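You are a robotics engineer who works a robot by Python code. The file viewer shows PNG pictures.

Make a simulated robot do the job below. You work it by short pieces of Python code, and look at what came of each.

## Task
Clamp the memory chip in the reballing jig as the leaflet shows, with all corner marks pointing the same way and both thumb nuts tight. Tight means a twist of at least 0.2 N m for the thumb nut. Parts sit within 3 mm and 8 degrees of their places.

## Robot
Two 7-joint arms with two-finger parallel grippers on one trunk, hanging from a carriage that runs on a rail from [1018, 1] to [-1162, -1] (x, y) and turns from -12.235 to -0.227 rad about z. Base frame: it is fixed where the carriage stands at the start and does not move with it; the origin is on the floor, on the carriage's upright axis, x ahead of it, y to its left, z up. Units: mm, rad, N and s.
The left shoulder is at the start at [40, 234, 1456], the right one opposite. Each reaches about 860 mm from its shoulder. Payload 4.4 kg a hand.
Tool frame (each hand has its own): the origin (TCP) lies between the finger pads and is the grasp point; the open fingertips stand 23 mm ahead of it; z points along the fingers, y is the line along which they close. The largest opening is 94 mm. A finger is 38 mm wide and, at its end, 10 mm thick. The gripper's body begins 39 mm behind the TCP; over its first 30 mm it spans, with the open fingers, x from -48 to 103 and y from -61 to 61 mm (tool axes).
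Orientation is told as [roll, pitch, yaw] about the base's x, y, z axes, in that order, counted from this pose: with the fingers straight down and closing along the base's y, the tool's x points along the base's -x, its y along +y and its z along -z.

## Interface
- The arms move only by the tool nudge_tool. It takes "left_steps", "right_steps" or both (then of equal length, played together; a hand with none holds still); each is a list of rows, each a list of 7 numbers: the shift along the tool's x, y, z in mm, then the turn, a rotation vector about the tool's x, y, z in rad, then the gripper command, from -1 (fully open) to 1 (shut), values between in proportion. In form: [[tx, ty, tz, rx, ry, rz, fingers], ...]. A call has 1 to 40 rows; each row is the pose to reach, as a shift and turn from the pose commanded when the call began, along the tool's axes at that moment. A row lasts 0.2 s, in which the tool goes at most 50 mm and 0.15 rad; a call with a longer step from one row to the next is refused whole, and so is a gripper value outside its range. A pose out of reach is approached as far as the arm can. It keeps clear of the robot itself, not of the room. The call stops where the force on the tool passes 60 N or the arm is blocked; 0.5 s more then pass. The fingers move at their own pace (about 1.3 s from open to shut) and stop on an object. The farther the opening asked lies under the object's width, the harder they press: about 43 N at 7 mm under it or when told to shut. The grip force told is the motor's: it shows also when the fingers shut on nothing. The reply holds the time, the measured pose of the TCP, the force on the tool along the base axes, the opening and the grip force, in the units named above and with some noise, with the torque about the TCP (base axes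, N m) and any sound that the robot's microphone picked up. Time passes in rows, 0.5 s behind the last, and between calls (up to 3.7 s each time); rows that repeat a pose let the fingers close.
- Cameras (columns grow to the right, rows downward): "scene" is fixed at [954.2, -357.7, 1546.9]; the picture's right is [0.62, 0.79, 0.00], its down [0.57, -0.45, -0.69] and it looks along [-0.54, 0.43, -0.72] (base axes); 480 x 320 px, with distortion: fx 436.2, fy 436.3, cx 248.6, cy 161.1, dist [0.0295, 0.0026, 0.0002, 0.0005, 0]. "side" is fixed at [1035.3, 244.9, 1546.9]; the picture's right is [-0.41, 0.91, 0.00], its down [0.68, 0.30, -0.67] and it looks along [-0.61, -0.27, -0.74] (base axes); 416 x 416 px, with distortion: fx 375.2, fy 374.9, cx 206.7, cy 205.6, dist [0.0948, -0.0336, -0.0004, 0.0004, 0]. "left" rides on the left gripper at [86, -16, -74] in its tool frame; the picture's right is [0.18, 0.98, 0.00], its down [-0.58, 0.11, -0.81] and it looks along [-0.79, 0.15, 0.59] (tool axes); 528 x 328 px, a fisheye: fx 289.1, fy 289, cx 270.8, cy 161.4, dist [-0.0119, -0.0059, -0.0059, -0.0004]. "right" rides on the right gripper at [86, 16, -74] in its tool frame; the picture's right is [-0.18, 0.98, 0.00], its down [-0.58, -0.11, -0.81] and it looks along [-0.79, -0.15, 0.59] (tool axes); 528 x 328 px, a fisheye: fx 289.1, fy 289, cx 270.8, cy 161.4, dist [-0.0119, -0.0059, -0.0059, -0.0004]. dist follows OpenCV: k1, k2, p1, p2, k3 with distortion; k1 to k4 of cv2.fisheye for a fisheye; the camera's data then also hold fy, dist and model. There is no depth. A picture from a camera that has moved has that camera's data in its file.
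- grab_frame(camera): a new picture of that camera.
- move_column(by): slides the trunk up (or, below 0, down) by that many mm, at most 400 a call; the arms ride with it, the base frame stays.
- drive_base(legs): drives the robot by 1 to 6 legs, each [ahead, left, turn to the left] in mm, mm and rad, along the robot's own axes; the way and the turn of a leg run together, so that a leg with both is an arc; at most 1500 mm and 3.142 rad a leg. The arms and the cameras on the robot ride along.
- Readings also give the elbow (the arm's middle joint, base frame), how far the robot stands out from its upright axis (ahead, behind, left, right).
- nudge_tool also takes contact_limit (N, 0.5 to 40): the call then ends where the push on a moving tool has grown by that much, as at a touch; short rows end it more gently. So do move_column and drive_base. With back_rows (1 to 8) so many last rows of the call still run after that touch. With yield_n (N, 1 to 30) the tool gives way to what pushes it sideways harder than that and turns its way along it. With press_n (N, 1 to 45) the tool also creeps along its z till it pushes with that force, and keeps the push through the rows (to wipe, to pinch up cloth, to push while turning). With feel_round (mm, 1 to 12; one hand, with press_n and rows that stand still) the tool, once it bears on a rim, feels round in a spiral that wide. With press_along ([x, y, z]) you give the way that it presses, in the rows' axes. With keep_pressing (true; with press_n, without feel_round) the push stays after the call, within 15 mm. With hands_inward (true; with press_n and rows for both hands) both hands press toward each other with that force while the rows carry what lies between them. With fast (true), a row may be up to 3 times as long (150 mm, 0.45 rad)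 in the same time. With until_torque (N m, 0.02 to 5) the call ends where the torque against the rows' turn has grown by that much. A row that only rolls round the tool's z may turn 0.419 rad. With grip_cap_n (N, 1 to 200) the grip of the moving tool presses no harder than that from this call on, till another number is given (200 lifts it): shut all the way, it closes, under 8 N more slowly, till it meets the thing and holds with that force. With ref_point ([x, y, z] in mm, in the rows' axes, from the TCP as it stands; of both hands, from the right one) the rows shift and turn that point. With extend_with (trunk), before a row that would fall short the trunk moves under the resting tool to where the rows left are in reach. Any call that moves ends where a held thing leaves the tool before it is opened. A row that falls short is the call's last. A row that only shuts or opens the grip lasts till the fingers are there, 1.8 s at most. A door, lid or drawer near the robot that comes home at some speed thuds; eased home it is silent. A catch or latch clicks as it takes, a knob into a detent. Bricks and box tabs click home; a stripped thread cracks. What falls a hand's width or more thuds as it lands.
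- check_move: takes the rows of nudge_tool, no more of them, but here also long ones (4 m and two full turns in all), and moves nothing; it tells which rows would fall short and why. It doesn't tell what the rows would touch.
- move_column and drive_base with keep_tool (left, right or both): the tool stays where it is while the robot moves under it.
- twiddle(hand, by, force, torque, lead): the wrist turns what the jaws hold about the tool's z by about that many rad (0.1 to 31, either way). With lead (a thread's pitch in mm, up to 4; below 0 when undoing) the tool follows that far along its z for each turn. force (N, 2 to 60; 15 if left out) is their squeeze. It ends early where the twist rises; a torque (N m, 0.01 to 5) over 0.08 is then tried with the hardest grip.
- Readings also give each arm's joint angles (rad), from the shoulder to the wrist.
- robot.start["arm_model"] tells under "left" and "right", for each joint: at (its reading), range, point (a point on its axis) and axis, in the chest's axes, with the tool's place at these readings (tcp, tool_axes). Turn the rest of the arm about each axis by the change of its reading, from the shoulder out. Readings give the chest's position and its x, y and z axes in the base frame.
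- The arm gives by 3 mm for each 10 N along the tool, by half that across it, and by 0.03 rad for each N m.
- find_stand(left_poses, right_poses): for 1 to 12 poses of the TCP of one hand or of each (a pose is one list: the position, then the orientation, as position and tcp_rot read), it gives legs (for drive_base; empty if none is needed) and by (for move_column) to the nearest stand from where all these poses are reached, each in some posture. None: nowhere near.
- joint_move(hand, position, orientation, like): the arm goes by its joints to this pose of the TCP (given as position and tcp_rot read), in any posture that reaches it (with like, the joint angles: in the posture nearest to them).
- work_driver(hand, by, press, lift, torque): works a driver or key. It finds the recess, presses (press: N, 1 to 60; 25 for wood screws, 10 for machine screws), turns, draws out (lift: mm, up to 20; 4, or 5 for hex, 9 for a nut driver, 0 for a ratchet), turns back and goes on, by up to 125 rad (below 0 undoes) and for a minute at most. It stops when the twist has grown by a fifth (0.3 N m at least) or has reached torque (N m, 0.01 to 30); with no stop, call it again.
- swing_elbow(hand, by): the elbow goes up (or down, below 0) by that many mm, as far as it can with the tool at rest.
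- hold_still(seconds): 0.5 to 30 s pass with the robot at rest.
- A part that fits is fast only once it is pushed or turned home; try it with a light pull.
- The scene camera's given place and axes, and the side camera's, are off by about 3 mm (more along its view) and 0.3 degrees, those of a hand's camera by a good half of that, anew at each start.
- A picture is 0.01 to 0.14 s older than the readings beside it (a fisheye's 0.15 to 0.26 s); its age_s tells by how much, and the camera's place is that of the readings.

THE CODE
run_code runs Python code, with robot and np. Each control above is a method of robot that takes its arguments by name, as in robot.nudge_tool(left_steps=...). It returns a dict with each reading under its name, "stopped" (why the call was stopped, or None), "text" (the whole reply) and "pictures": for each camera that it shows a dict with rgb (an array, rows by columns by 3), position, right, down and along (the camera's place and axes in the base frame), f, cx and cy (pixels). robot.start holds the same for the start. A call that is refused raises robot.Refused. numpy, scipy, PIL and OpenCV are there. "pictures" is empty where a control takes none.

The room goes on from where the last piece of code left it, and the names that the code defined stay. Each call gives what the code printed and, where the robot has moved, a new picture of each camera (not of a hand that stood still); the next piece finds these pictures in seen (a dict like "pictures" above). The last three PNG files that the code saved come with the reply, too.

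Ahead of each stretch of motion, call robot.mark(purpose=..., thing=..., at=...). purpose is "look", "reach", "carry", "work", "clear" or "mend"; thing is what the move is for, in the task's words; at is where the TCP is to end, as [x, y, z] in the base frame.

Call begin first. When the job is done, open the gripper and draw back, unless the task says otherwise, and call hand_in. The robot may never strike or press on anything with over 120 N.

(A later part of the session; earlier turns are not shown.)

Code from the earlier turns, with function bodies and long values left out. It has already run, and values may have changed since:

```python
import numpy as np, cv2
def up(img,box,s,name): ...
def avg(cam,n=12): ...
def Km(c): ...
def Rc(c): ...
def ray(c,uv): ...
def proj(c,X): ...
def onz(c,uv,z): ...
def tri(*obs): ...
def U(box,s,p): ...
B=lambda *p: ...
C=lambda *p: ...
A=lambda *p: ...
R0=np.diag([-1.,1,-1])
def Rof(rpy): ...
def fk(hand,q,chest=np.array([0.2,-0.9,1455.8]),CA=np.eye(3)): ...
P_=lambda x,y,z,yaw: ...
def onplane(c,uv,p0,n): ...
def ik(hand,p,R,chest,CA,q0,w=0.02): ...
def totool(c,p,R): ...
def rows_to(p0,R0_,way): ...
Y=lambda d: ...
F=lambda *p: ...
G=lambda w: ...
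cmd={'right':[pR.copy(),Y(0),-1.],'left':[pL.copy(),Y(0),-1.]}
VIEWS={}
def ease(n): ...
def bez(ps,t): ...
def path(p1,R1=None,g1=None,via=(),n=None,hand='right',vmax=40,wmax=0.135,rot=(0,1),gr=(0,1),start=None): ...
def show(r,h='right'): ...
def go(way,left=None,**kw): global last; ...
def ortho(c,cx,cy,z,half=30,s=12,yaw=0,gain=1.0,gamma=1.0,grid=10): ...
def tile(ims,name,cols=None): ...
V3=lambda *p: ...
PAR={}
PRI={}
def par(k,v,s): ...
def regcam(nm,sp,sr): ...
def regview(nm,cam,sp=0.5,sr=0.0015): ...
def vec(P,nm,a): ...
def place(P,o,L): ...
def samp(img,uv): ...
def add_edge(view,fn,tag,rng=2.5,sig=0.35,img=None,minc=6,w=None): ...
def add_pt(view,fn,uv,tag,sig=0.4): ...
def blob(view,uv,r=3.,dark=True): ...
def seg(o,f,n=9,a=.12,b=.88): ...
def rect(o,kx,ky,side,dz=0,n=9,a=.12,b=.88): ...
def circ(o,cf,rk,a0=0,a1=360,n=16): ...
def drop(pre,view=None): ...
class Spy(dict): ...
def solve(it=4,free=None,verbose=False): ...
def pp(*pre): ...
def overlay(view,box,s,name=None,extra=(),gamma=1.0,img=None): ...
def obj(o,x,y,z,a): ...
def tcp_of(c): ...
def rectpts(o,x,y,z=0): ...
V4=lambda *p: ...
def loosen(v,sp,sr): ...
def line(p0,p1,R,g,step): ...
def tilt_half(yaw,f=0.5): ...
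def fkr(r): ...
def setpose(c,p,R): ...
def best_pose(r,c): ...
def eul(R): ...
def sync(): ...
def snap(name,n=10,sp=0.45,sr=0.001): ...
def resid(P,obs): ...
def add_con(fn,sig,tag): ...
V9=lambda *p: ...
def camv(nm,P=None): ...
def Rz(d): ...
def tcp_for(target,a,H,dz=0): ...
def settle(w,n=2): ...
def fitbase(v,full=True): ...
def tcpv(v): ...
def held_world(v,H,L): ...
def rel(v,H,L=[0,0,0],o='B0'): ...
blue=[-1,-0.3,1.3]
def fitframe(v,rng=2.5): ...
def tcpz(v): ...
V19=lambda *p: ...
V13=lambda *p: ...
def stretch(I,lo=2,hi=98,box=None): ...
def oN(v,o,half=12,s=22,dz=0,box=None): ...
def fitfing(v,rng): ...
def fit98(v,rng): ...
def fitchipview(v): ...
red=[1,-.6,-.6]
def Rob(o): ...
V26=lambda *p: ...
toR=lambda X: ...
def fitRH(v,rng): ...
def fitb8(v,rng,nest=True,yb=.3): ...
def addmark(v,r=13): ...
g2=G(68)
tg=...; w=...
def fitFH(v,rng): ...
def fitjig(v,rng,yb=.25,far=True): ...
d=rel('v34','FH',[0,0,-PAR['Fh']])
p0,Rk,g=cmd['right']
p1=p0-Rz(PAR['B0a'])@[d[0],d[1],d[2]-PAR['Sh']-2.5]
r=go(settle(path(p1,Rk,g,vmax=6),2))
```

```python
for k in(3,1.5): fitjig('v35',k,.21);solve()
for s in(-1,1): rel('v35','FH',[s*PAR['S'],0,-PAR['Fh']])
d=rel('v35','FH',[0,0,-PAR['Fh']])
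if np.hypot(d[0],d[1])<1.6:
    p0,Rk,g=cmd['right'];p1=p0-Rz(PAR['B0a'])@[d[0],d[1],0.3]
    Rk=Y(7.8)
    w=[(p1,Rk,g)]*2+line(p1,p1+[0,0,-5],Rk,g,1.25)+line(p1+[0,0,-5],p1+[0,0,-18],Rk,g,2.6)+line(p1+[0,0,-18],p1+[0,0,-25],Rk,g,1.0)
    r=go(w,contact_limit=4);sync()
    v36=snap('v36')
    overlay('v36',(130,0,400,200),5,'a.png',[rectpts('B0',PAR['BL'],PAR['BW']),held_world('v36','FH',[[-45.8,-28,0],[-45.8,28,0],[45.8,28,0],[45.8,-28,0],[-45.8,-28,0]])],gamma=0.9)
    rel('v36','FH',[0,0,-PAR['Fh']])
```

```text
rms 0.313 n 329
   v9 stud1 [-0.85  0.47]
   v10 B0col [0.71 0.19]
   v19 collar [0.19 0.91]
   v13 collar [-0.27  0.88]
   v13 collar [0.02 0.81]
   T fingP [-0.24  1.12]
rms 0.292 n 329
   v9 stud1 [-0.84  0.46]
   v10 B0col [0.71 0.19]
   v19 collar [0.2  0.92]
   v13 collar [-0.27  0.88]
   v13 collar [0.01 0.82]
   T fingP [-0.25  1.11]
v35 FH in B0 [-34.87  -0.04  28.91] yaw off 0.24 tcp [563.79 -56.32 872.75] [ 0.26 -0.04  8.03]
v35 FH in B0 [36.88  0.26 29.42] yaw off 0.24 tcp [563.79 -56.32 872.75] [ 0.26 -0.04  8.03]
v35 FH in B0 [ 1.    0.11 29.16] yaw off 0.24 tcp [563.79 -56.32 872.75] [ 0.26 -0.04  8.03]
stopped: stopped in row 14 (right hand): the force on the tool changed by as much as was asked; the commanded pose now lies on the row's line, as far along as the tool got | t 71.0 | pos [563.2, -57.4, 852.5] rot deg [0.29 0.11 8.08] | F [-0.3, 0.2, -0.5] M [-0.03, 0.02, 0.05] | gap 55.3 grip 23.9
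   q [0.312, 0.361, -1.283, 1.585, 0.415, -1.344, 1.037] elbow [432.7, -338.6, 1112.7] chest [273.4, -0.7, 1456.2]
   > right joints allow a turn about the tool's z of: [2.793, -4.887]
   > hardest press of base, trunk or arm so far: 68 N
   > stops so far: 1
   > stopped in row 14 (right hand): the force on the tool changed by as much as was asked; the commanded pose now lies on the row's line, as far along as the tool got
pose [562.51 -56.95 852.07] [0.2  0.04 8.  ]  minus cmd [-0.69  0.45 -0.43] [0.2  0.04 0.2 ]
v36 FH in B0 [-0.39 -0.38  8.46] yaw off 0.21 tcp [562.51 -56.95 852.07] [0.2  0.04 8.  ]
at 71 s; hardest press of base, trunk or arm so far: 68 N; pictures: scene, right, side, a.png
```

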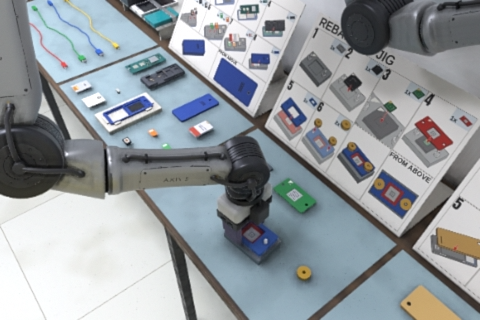

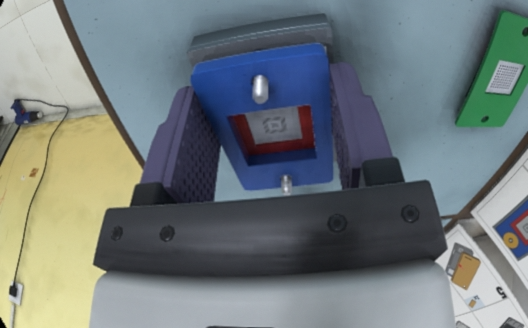

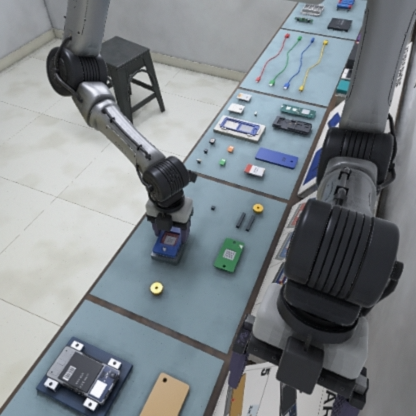

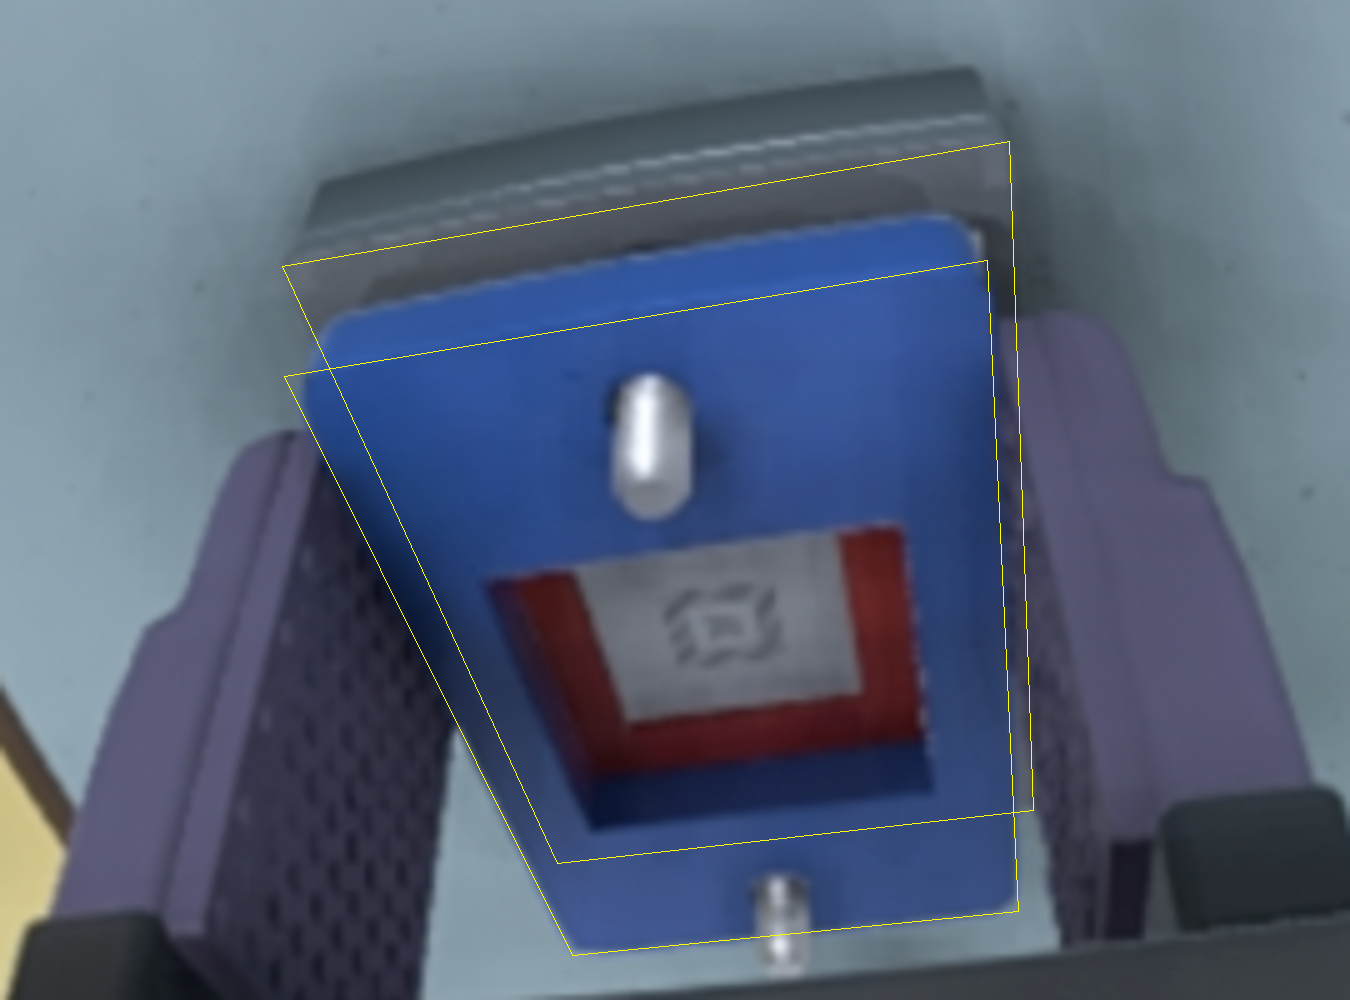

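```python
p0,Rk,g=cmd['right']
robot.mark(purpose='clear',thing='blue clamp frame',at=[563,-57,875])
g2=G(66)
r=go([(p0,Rk,g2)]+line(p0,p0+[0,0,22],Rk,g2,11));sync()
v37=snap('v37',sp=1.2,sr=0.002)
pp('nB','nA')
if not r['stopped']:
    p0=cmd['right'][0]
    tg=np.array([PAR['nBx'],PAR['nBy'],PAR['nBz']+23.35+10])
    robot.mark(purpose='reach',thing='first thumb nut',at=[float(tg[0]),float(tg[1]),829])
    w=path(tg,Y(50),g2,via=[p0+[40,6,18],tg+[-12,-3,42]],vmax=36,wmax=0.149)
    w=[(a,b,g2 if i<1 else G(38)) for i,(a,b,c) in enumerate(w)]
    for a,b,c in w: print(np.round(a),end=' ')
    r=go(settle(w,3));sync()
    v38=snap('v38')
    def cpts(o,r,z=0,c=(0,0)): a=np.linspace(0,2*np.pi,40);return place(PAR,o,np.c_[c[0]+r*np.cos(a),c[1]+r*np.sin(a),0*a+z])
    overlay('v38',(190,20,350,140),8,'a.png',[cpts('nB',12),cpts('nB',12,-12),cpts('nB',3)],gamma=0.9)
overlay('v37',(130,0,400,200),5,'b.png',gamma=0.9)
```

```text
stopped: None | t 72.5 | pos [563.9, -57.5, 872.5] rot deg [0.29 0.   7.96] | F [0.8, -0.9, -0.8] M [-0.03, -0.02, 0.0] | gap 65.8 grip 0.0
   q [0.318, 0.38, -1.271, 1.658, 0.424, -1.4, 1.049] elbow [432.9, -346.4, 1119.2] chest [273.4, -0.8, 1456.2]
   > right joints allow a turn about the tool's z of: [2.793, -4.887]
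   > hardest press of base, trunk or arm so far: 68 N
   > stops so far: 1
pose [562.9  -57.77 872.85] [ 0.24 -0.    7.9 ]  minus cmd [-0.3  -0.37 -1.65] [ 0.24 -0.    0.1 ]
nBx=700.08(0.27) nBy=-26.12(0.24) nBz=814.87(0.36) nBa=0.00(20.00) nAx=388.52(0.69) nAy=101.75(0.67) nAz=815.62(0.64) nAa=0.00(20.00)
[576. -55. 879.] [598. -51. 884.] [627. -44. 885.] [657. -37. 881.] [680. -31. 872.] [694. -28. 860.] [700. -26. 848.] stopped: None | t 74.5 | pos [699.7, -24.4, 848.9] rot deg [-0.06 -0.17 50.02] | F [-0.3, -0.6, 0.1] M [-0.02, 0.0, -0.01] | gap 38.1 grip 0.0
   q [0.611, 0.171, -1.381, 1.133, 0.684, -1.194, 0.168] elbow [532.4, -269.4, 1152.2] chest [273.4, -0.7, 1456.2]
   > right joints allow a turn about the tool's z of: [3.316, -3.491]
   > hardest press of base, trunk or arm so far: 68 N
   > stops so far: 1
pose [698.78 -25.23 848.05] [-0.16 -0.2  50.04]  minus cmd [-1.29  0.89 -0.17] [-0.16 -0.2   0.04]
at 75 s; hardest press of base, trunk or arm so far: 68 N; pictures: scene, right, side, a.png, b.png
```

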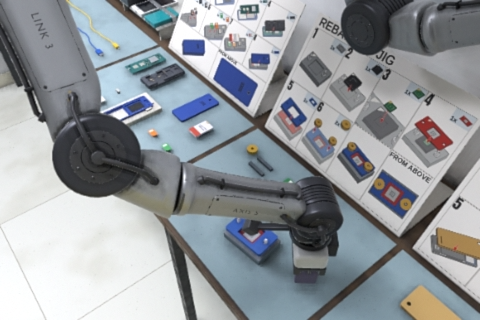

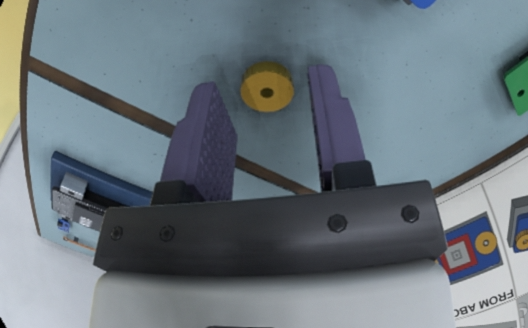

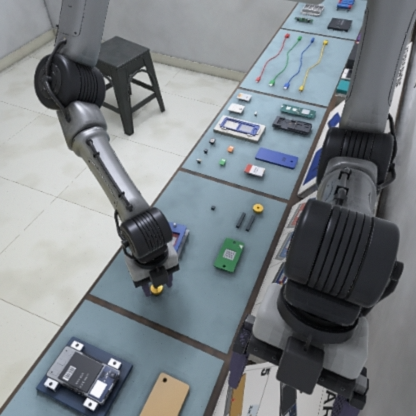

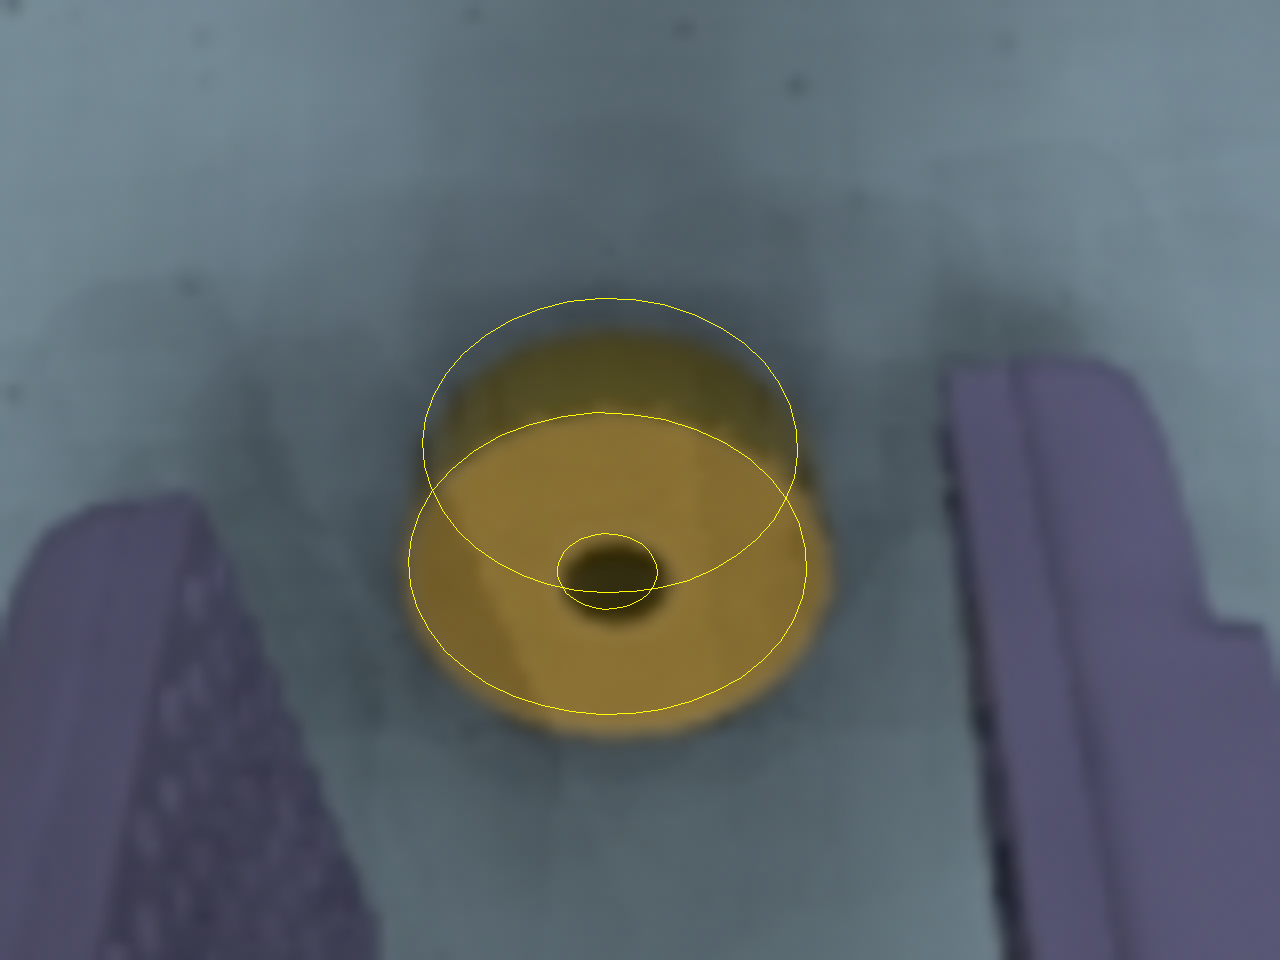

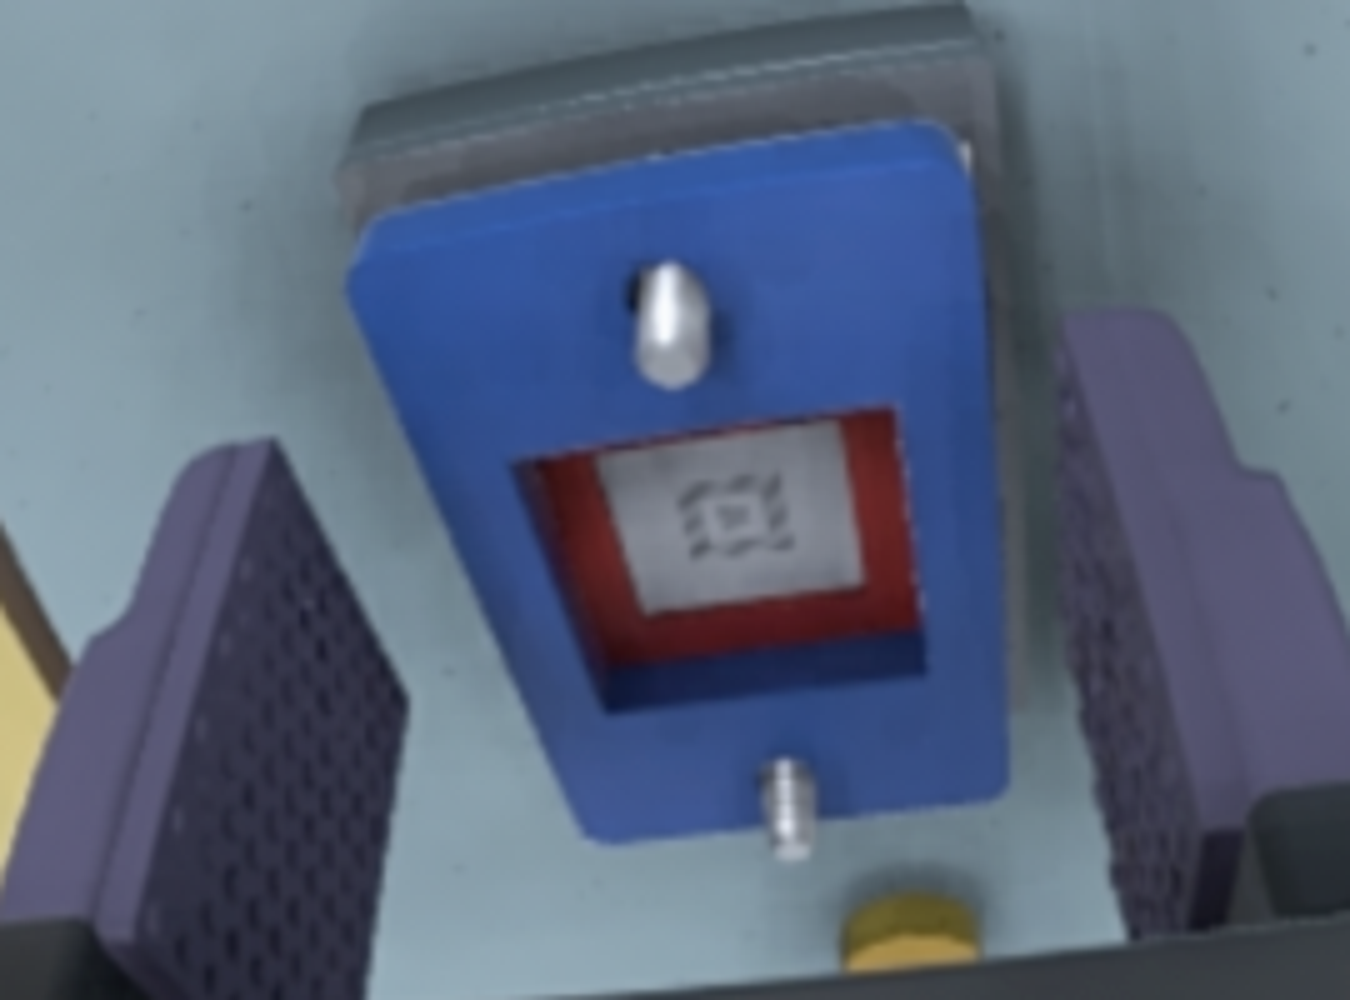

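```python
par('nr',13,1);par('nk',9.5,2);par('nhr',3.1,0.5)
gold=[0.7,0.3,-1]
add_pt('v38',lambda P:place(P,'nB',[0,0,0]),blob('v38',U((190,20),8,(616,586)),8),'nBhole',0.3)
solve()
def fitnut(v,o,yaw,rng,tag=None):
    tag=tag or o+'e';drop(tag,v)
    add_edge(v,circ(o,lambda P:[0,0,0],'nr',yaw-95,yaw+95,16),tag,rng=rng,w=gold)
    add_edge(v,circ(o,lambda P:[0,0,0],'nr',yaw+125,yaw+235,10),tag,rng=rng,w=[1,1,0])
    add_edge(v,circ(o,lambda P:[0,0,-P['nk']],'nr',yaw+125,yaw+235,10),tag+'b',rng=rng,w=gold)
    add_edge(v,circ(o,lambda P:[0,0,0],'nhr',0,360,12),tag+'h',rng=min(rng,2),w=[1,1,0])
for k in(3,1.5): fitnut('v38','nB',45,k);solve()
pp('nB','nr','nk','nhr','Tz');p,R=tcpv('v38');print(p,R.T@(place(PAR,'nB',[0,0,0])-p))
overlay('v38',(190,20,350,140),8,'a.png',gamma=0.9)
tile([overlay('v21',(55,95,125,160),10),overlay('v16',(30,110,100,175),10)],'b.png')
```

```text
rms 0.292 n 330
   v9 stud1 [-0.85  0.46]
   v10 B0col [0.71 0.19]
   v19 collar [0.2  0.93]
   v13 collar [-0.27  0.88]
   v13 collar [0.02 0.82]
   T fingP [-0.24  1.16]
rms 0.29 n 334
   v9 stud1 [-0.86  0.46]
   v10 B0col [0.71 0.19]
   v19 collar [0.2  0.93]
   v13 collar [-0.27  0.88]
   v13 collar [0.02 0.82]
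   T fingP [-0.23  1.16]
rms 0.29 n 334
   v9 stud1 [-0.86  0.46]
   v10 B0col [0.71 0.19]
   v19 collar [0.2  0.93]
   v13 collar [-0.27  0.88]
   v13 collar [0.02 0.82]
   T fingP [-0.23  1.16]
nBx=700.06(0.26) nBy=-26.01(0.23) nBz=814.93(0.36) nBa=-4.75(6.29) Tz=802.02(0.39) nr=12.70(0.10) nk=8.50(0.27) nhr=3.15(0.11)
[698.68968087 -25.75975803 847.70687266] [-0.59105304 -1.11314172 32.77814935]
at 75 s; hardest press of base, trunk or arm so far: 68 N; pictures: a.png, b.png
```

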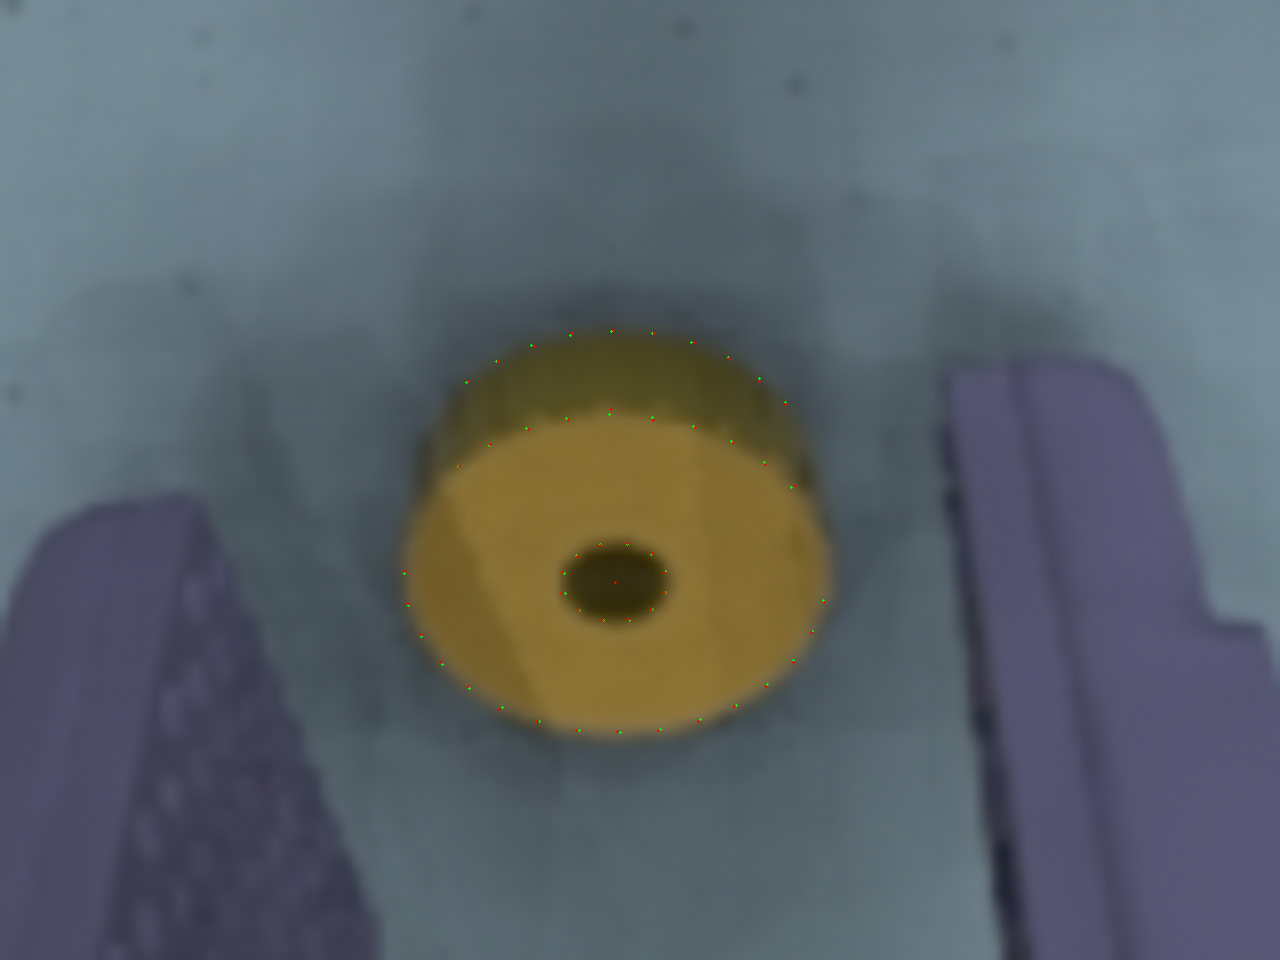

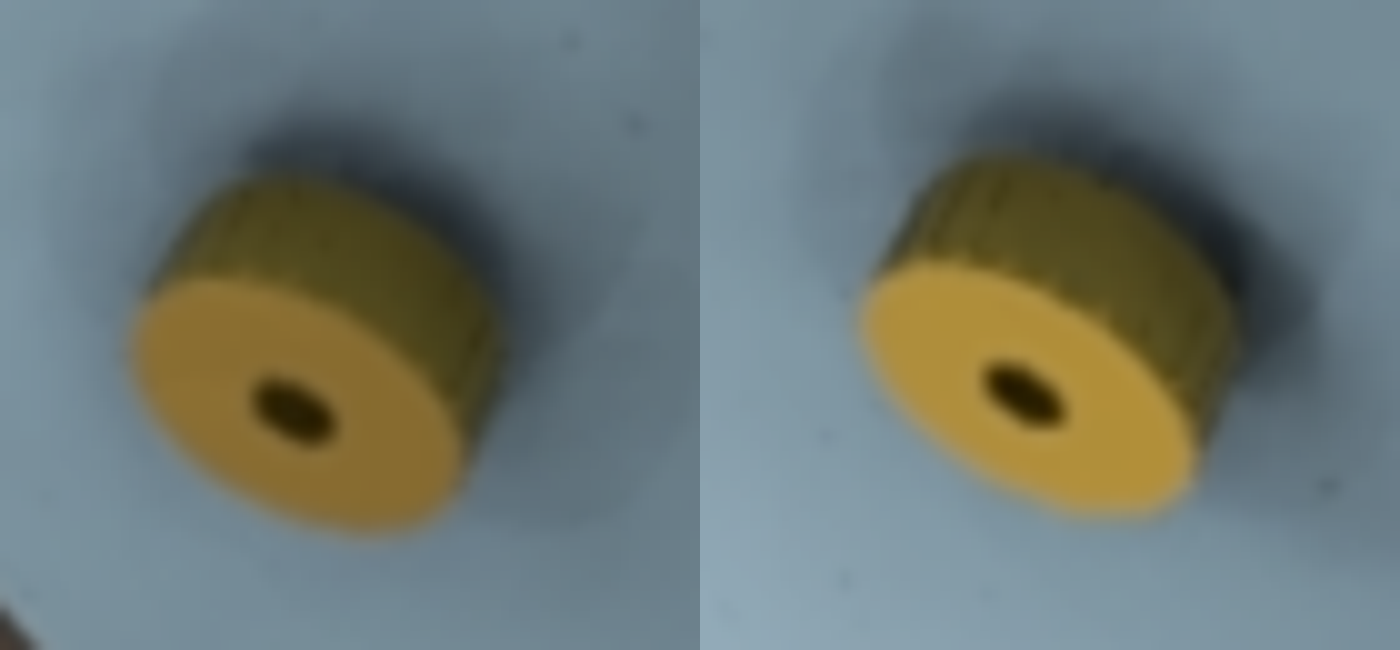

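```python
p0,Rk,g=cmd['right'];pv=tcpv('v38')[0]
tg=p0+(np.array([PAR['nBx'],PAR['nBy'],828.8])-pv)
Rk=Rof([np.radians(0.1),np.radians(0.15),np.radians(50)])
w=path(tg,Rk,g,vmax=7,via=[tg+[0,0,10]])
r=go(w+[(tg,Rk,G(19))]*3,grip_cap_n=20);sync()
v39=snap('v39');VIEWS['H:v39']=v39
obj('n1',0,0,-13.85,0);PRI['n1a']=(0,0.01);PRI['n1y']=(0,0.3);PRI['n1z']=(-13.85,0.5)
def fitnutH(v,o,rng):
    tag=o+'e';drop(tag,v)
    add_edge(v,circ(o,lambda P:[0,0,0],'nr',-60,40,10),tag,rng=rng,w=gold)
    add_edge(v,circ(o,lambda P:[0,0,0],'nr',130,230,10),tag,rng=rng,w=[1,1,0])
    add_edge(v,circ(o,lambda P:[0,0,-P['nk']],'nr',135,225,10),tag+'b',rng=rng,w=gold)
    add_edge(v,circ(o,lambda P:[0,0,0],'nhr',0,360,12),tag+'h',rng=rng,w=[1,1,0])
for k in(3,1.5): fitnutH('H:v39','n1',k);solve()
pp('n1');print(held_world('v39','n1',[0,0,0]))
overlay('H:v39',(190,40,350,160),8,'a.png',gamma=0.8)
```

```text
stopped: None | t 77.3 | pos [700.8, -25.6, 829.0] rot deg [ 0.34 -0.06 50.13] | F [0.0, -0.2, 0.4] M [0.03, 0.01, -0.02] | gap 24.4 grip 16.9
   q [0.602, 0.136, -1.375, 1.035, 0.695, -1.14, 0.122] elbow [531.7, -254.3, 1149.1] chest [273.4, -0.7, 1456.2]
   > right joints allow a turn about the tool's z of: [3.316, -3.316]
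   > hardest press of base, trunk or arm so far: 68 N
   > stops so far: 1
pose [700.24 -26.   829.64] [ 3.40e-01 -5.00e-02  5.01e+01]  minus cmd [-1.21  0.37  0.33] [ 0.24 -0.2   0.1 ]
rms 0.289 n 338
   v9 stud1 [-0.85  0.46]
   v10 B0col [0.71 0.19]
   v19 collar [0.2  0.92]
   v13 collar [-0.27  0.88]
   v13 collar [0.02 0.82]
   T fingP [-0.22  1.17]
rms 0.289 n 338
   v9 stud1 [-0.85  0.46]
   v10 B0col [0.71 0.19]
   v19 collar [0.2  0.93]
   v13 collar [-0.27  0.88]
   v13 collar [0.02 0.82]
   T fingP [-0.23  1.16]
n1x=-0.93(0.44) n1y=0.07(0.14) n1z=-13.90(0.41) n1a=0.00(0.01)
[699.53066531 -26.60255645 815.73329779]
at 77 s; hardest press of base, trunk or arm so far: 68 N; pictures: scene, right, side, a.png
```

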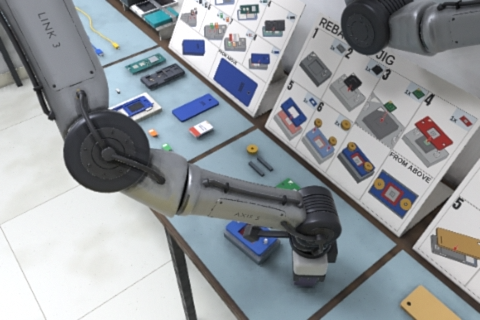

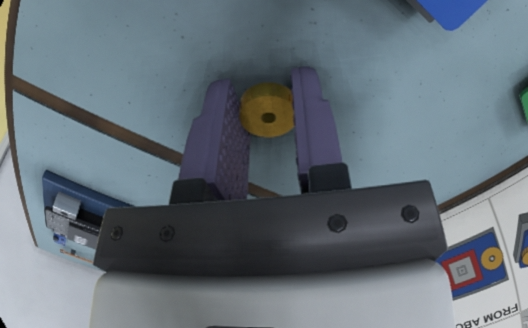

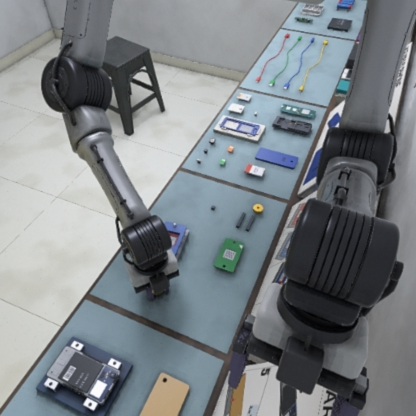

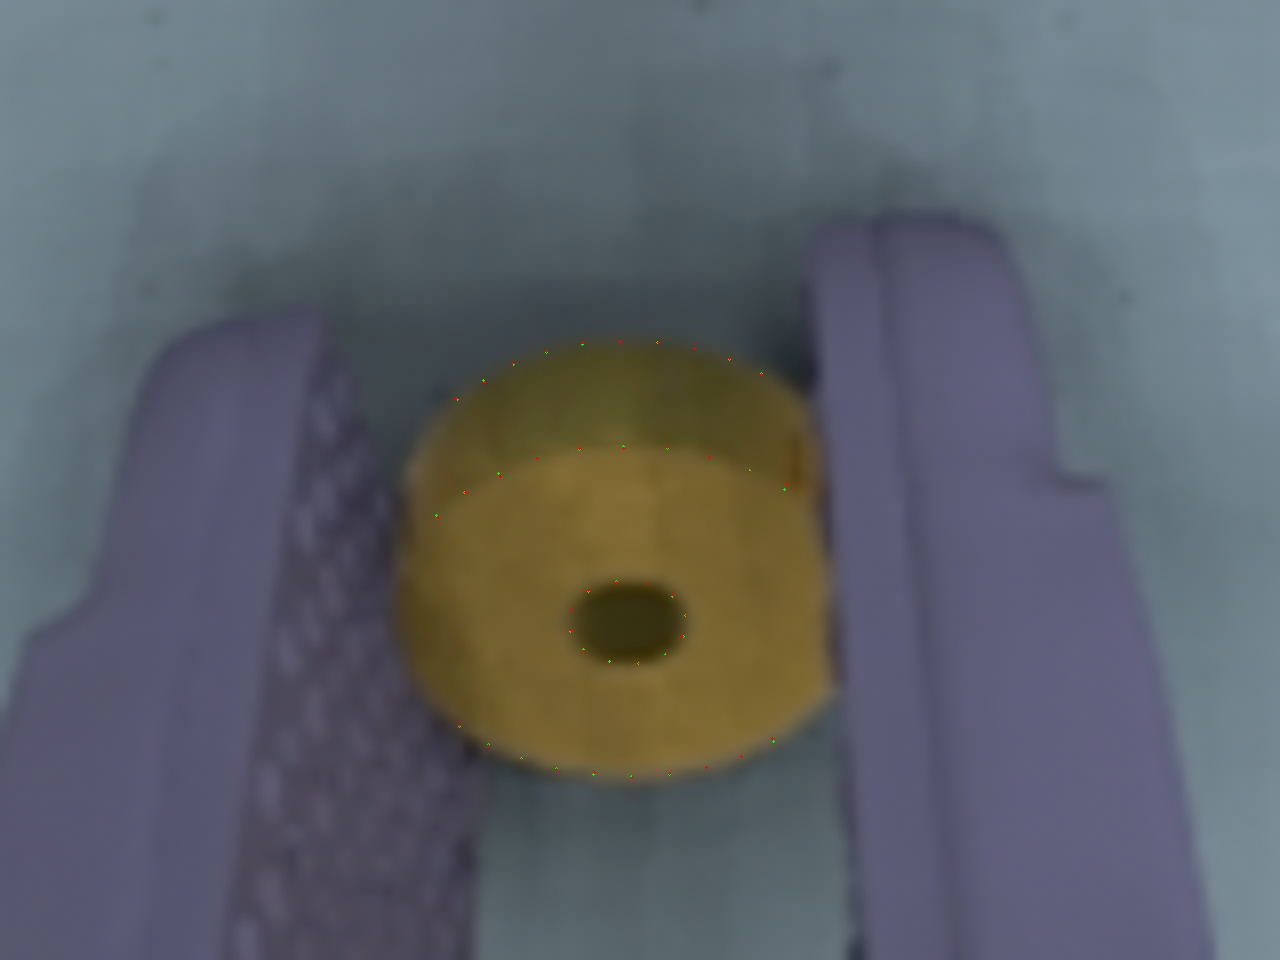

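```python
def tcpP(v,P):
    c=camv(v,P);t=camv('T',P);R=Rc(c).T@Rc(t);return c['position']-R@t['position'],R
def samecon(v,H,o,tag):
    def f(P):
        p,R=tcpP(v,P);return (R.T@(p+(R@R0)@place(P,H,[0,0,0])-place(P,o,[0,0,0])))*[1,0.3,1.5]
    add_con(f,0.2,tag)
PRI['n1z']=(-14.2,1.5);samecon('v39','n1','nB','kn1');solve();pp('n1')
stud=lambda s,dz=0:place(PAR,'B0',[s*PAR['S'],0,PAR['Sh']+dz])
p0,Rk,g=cmd['right'];nh=13.0
tg=stud(1,nh+4)-Rz(98)@[PAR['n1x'],PAR['n1y'],PAR['n1z']]
robot.mark(purpose='carry',thing='first thumb nut onto its stud',at=[float(tg[0]),float(tg[1]),872])
w=path(tg+[0.5,0,0.3],Y(98),g,via=[p0+[0,0,55],tg+[25,8,28]],vmax=30,wmax=0.149,rot=(0.08,0.9))
for a,b,c in w: print(np.round(a),end=' ')
r=go(settle(w,3));sync()
v40=snap('v40')
obj('F1',PAR['B0x'],PAR['B0y']-.3,833.6,8.0)
add_con(lambda P:np.array([P['F1x']-P['B0x'],P['F1y']-P['B0y'],(P['F1a']-P['B0a'])*0.6,P['F1z']-P['R1z']-7.9]),0.3,'kF1')
overlay('v40',(150,0,450,190),5,'a.png',[rectpts('B0',PAR['BL'],PAR['BW']),rectpts('F1',PAR['FL'],PAR['FW']),rectpts('F1',PAR['Fwx'],PAR['Fwy']),cpts('B0',2.2,PAR['Sh'],(-PAR['S'],0))],gamma=0.8)
```

```text
rms 0.289 n 339
   v9 stud1 [-0.85  0.46]
   v10 B0col [0.71 0.19]
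   v19 collar [0.2  0.93]
   v13 collar [-0.27  0.88]
   v13 collar [0.02 0.82]
   T fingP [-0.24  1.14]
n1x=-0.31(0.37) n1y=-0.03(0.13) n1z=-14.55(0.43) n1a=0.00(0.01)
[701. -27. 841.] [696. -28. 855.] [688. -30. 869.] [676. -33. 880.] [661. -37. 887.] [646. -41. 889.] [632. -44. 887.] [623. -47. 882.] [617. -49. 877.] stopped: None | t 79.8 | pos [617.2, -47.3, 876.8] rot deg [ 0.23 -0.23 98.15] | F [0.2, 0.0, -0.2] M [0.0, 0.01, 0.02] | gap 24.4 grip 16.7
   q [0.668, 0.356, -1.627, 1.538, 0.7, -1.229, -0.351] elbow [536.5, -336.2, 1171.6] chest [273.3, -0.7, 1456.4]
   > right joints allow a turn about the tool's z of: [4.363, -3.142]
   > hardest press of base, trunk or arm so far: 68 N
   > stops so far: 1
pose [616.09 -48.   877.26] [ 0.19 -0.32 98.11]  minus cmd [-0.76  0.79  0.39] [ 0.19 -0.32  0.11]
at 80 s; hardest press of base, trunk or arm so far: 68 N; pictures: scene, right, side, a.png
```

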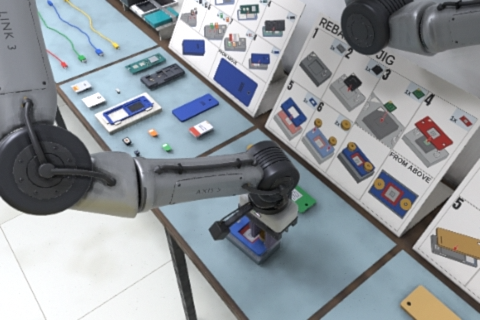

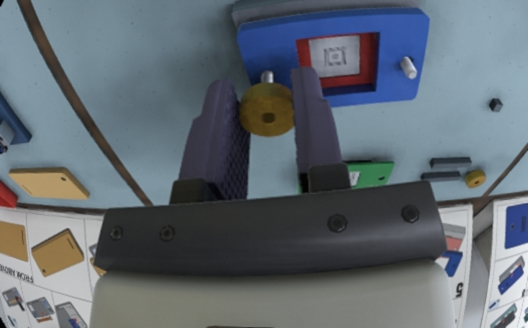

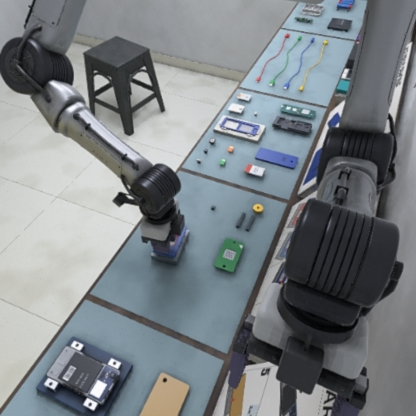

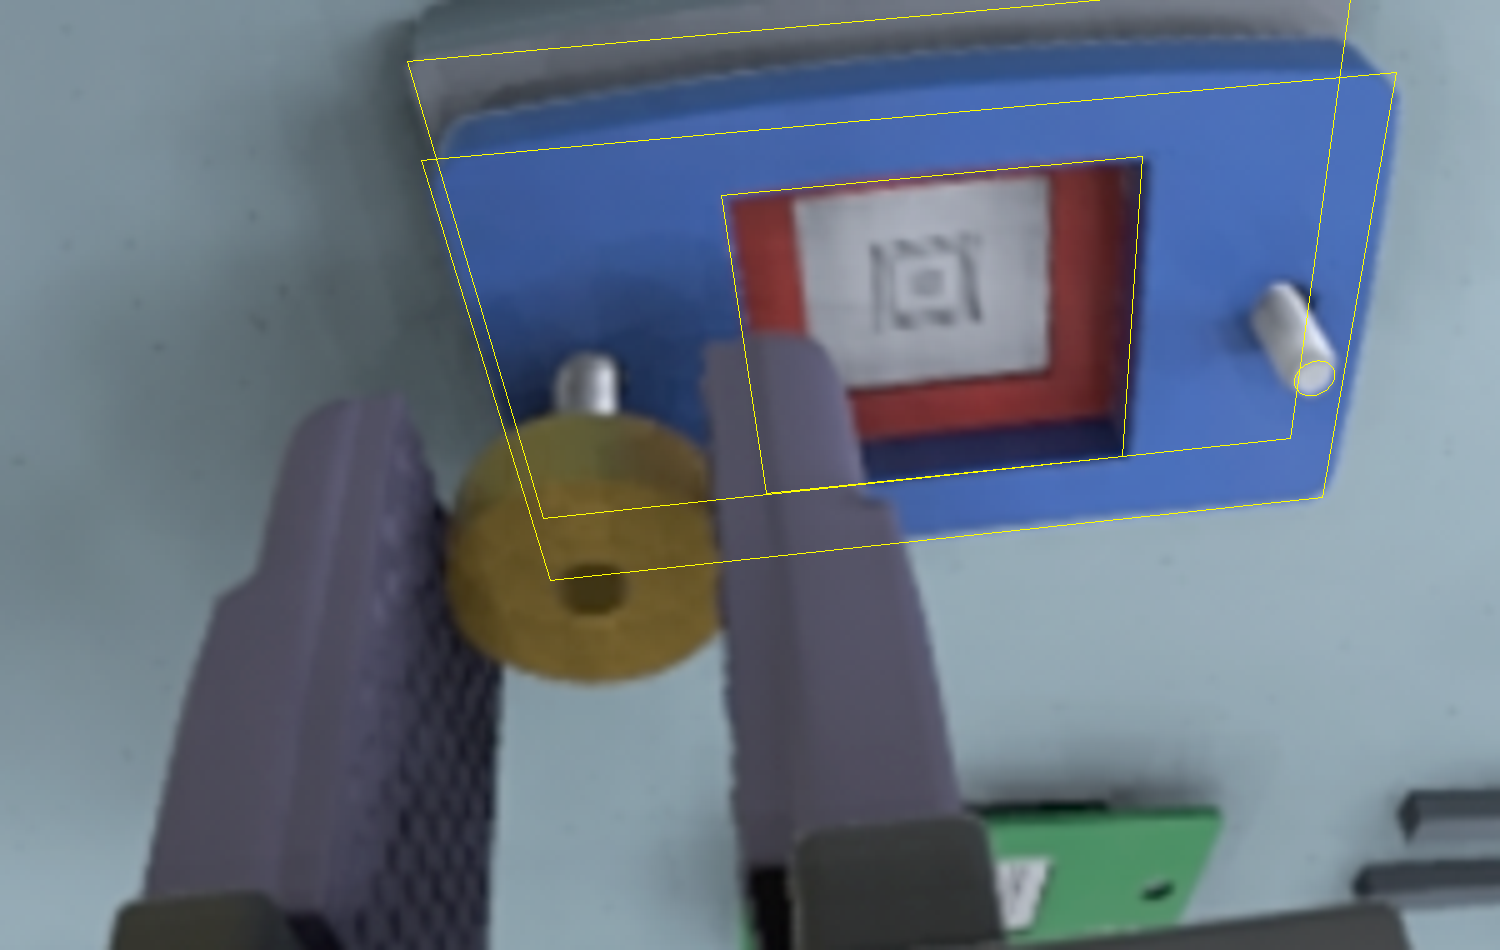

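```python
def studedge(v,s,z0,z1,rng,o='B0'):
    c=camv(v);ctr=place(PAR,o,[s*PAR['S'],0,0]);d=Rz(-PAR[o+'a'])@(ctr-c['position']);n=np.array([-d[1],d[0],0]);n/=np.linalg.norm(n)
    for sg in(-1,1):
        add_edge(v,seg(o,lambda P,sg=sg:(np.array([s*P['S'],0,z0])+sg*n*P['Sr'],np.array([s*P['S'],0,z1])+sg*n*P['Sr']),n=5,a=0,b=1),'B0stud',rng=rng,w=[1,0.3,-0.6],minc=4)
def fitF1_98(v,rng):
    drop('F1',v);drop('B0',v)
    add_edge(v,rect('F1','FL','FW','-x'),'F1-x',rng=rng,w=blue);add_edge(v,rect('F1','FL','FW','+x',a=.1,b=.45),'F1+x',rng=rng,w=blue)
    add_edge(v,rect('F1','FL','FW','+y',a=.06,b=.5),'F1+y',rng=rng,w=blue)
    add_edge(v,rect('F1','Fwx','Fwy','-y'),'F1w-y',rng=rng,w=blue);add_edge(v,rect('F1','Fwx','Fwy','+x',a=.05,b=.38),'F1w+x',rng=rng,w=blue)
    add_edge(v,rect('F1','FL','FW','-y',dz=lambda P:-P['Fh']),'F1-yb',rng=rng,w=blue)
for k in(2.5,1.5):
    fitF1_98('v40',k);studedge('v40',1,17,20.5,k);studedge('v40',-1,18,25,k)
    v='v37';drop('F1',v);drop('B0',v)
    for s in('+x','-y','+y'): add_edge(v,rect('F1','FL','FW',s),'F1'+s,rng=k,w=blue)
    add_edge(v,rect('F1','Fwx','Fwy','-x'),'F1w-x',rng=k,w=blue);add_edge(v,rect('F1','FL','FW','-x',dz=lambda P:-P['Fh']),'F1-xb',rng=k,w=blue)
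    studedge(v,-1,19,25,k);studedge(v,1,17,21,k)
    add_edge(v,rect('B0','BL','BW','+y',a=.03,b=.15),'B0+y',rng=k,minc=4);add_edge(v,rect('B0','BL','BW','-y',a=.02,b=.1,n=4),'B0-y',rng=k,minc=3)
    solve()
pp('F1','B0','S')
d=rel('v40','n1',[0,0,-nh])-[PAR['S'],0,PAR['Sh']];print('nut bottom vs stud top',d)
overlay('v40',(150,0,450,190),5,'a.png',gamma=0.8)
```

```text
rms 0.286 n 356
   v9 stud1 [-0.84  0.46]
   v10 B0col [0.72 0.19]
   v19 collar [0.21 0.94]
   v13 collar [-0.27  0.88]
   v13 collar [-0.    0.81]
   T fingP [-0.27  1.09]
rms 0.286 n 358
   v10 B0col [0.72 0.2 ]
   v19 collar [0.21 0.96]
   v13 collar [-0.26  0.87]
   v13 collar [-0.05  0.83]
   T fingP [-0.28  1.09]
S=35.90(0.06) B0x=580.92(0.15) B0y=-54.04(0.13) B0z=818.07(0.31) B0a=7.89(0.08) Sh=26.97(0.39) Sr=3.01(0.04) F1x=580.33(0.17) F1y=-54.50(0.16) F1z=834.19(0.38) F1a=8.01(0.17)
v40 n1 in B0 [35.35  1.27 31.49] yaw off 90.22 tcp [615.81 -47.83 877.13] [ 0.2  -0.33 98.11]
nut bottom vs stud top [-0.54341089  1.26839262  4.5143553 ]
at 80 s; hardest press of base, trunk or arm so far: 68 N; pictures: a.png
```

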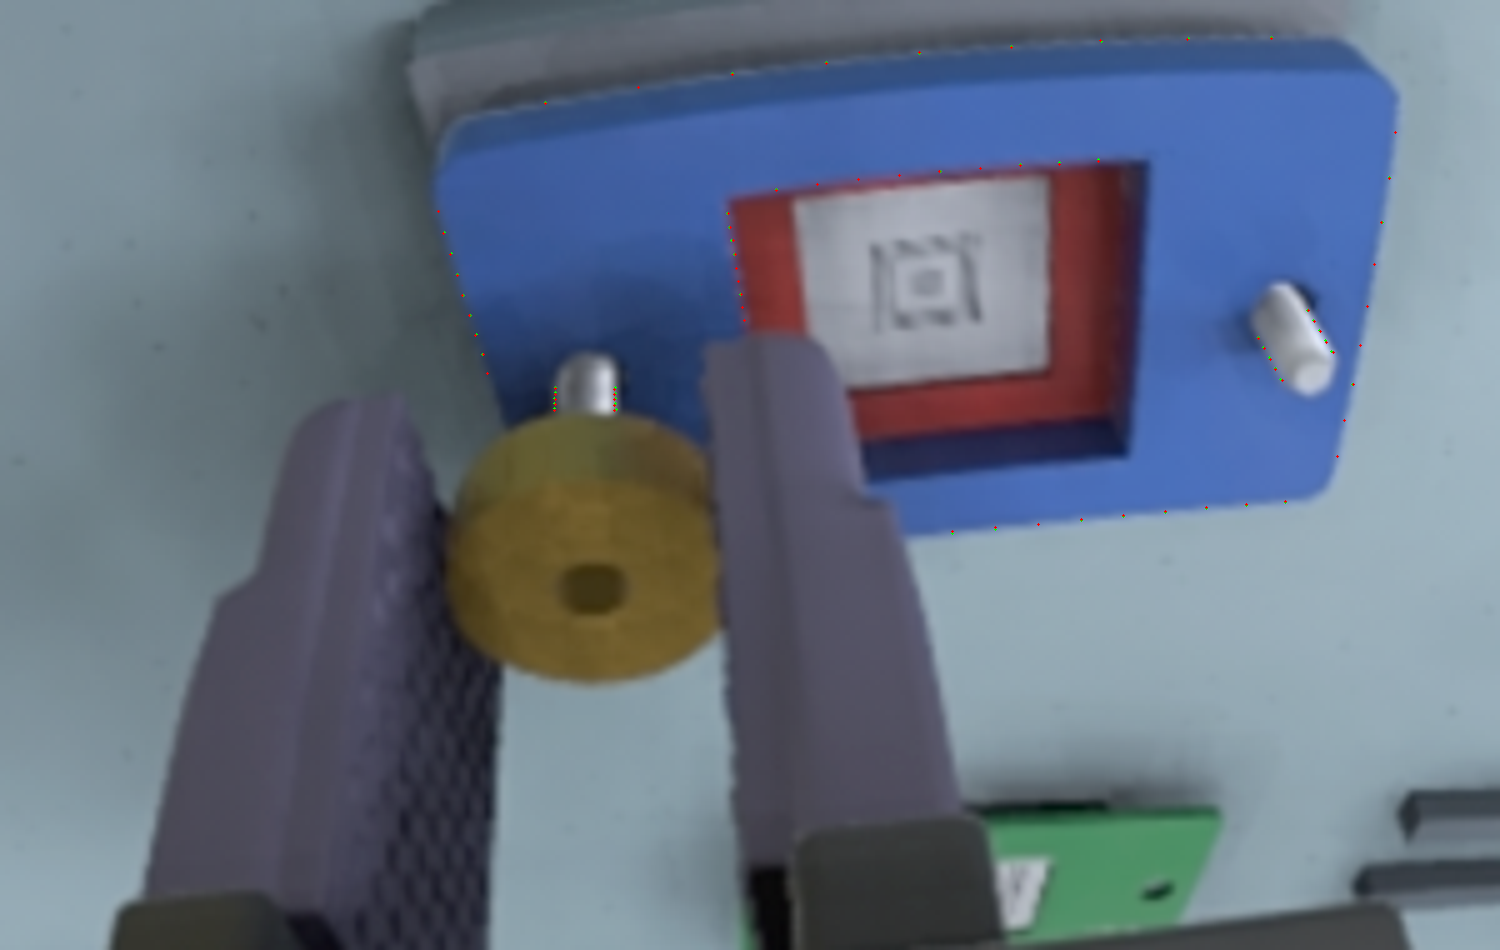

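```python
p0,Rk,g=cmd['right'];Rk=Rof([np.radians(-0.1),np.radians(0.2),np.radians(98)])
p1=p0-Rz(PAR['B0a'])@[d[0]-0.1,d[1],1.5]
w=[(p1,Rk,g)]*2+line(p1,p1+[0,0,-15],Rk,g,0.9)
r=go(w,contact_limit=3);sync()
v41=snap('v41')
for k in(2.5,1.5): fitF1_98('v41',k);studedge('v41',-1,18,25,k);solve()
d=rel('v41','n1',[0,0,-nh])-[PAR['S'],0,PAR['Sh']];print('nut bottom vs stud top',d)
overlay('v41',(150,0,450,190),5,'a.png',gamma=0.8)
```

```text
stopped: stopped in row 9 (right hand): the force on the tool changed by as much as was asked; the commanded pose now lies on the row's line, as far along as the tool got | t 82.2 | pos [617.0, -49.8, 870.9] rot deg [-1.100e-01  6.000e-02  9.809e+01] | F [-0.5, 0.0, 0.6] M [0.01, 0.02, -0.02] | gap 24.4 grip 16.7
   q [0.663, 0.353, -1.63, 1.518, 0.689, -1.216, -0.356] elbow [534.4, -335.6, 1166.2] chest [273.3, -0.6, 1456.4]
   > right joints allow a turn about the tool's z of: [4.363, -3.142]
   > hardest press of base, trunk or arm so far: 68 N
   > stops so far: 1
   > stopped in row 9 (right hand): the force on the tool changed by as much as was asked; the commanded pose now lies on the row's line, as far along as the tool got
pose [616.51 -50.21 871.7 ] [-1.500e-01 -2.000e-02  9.809e+01]  minus cmd [-0.49 -0.41  0.8 ] [-0.05 -0.22  0.09]
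rms 0.284 n 366
   v9 stud1 [-0.8   0.45]
   v10 B0col [0.73 0.2 ]
   v19 collar [0.22 0.95]
   v13 collar [-0.26  0.86]
   v13 collar [-0.04  0.84]
   T fingP [-0.28  1.07]
rms 0.284 n 366
   v9 stud1 [-0.8   0.45]
   v10 B0col [0.73 0.2 ]
   v19 collar [0.22 0.95]
   v13 collar [-0.26  0.86]
   v13 collar [-0.05  0.84]
   T fingP [-0.28  1.06]
v41 n1 in B0 [36.08 -0.98 25.91] yaw off 90.19 tcp [616.64 -49.86 871.56] [-1.500e-01 -3.000e-02  9.808e+01]
nut bottom vs stud top [ 0.1801582  -0.98049758 -1.06163902]
at 82 s; hardest press of base, trunk or arm so far: 68 N; pictures: scene, right, side, a.png
```

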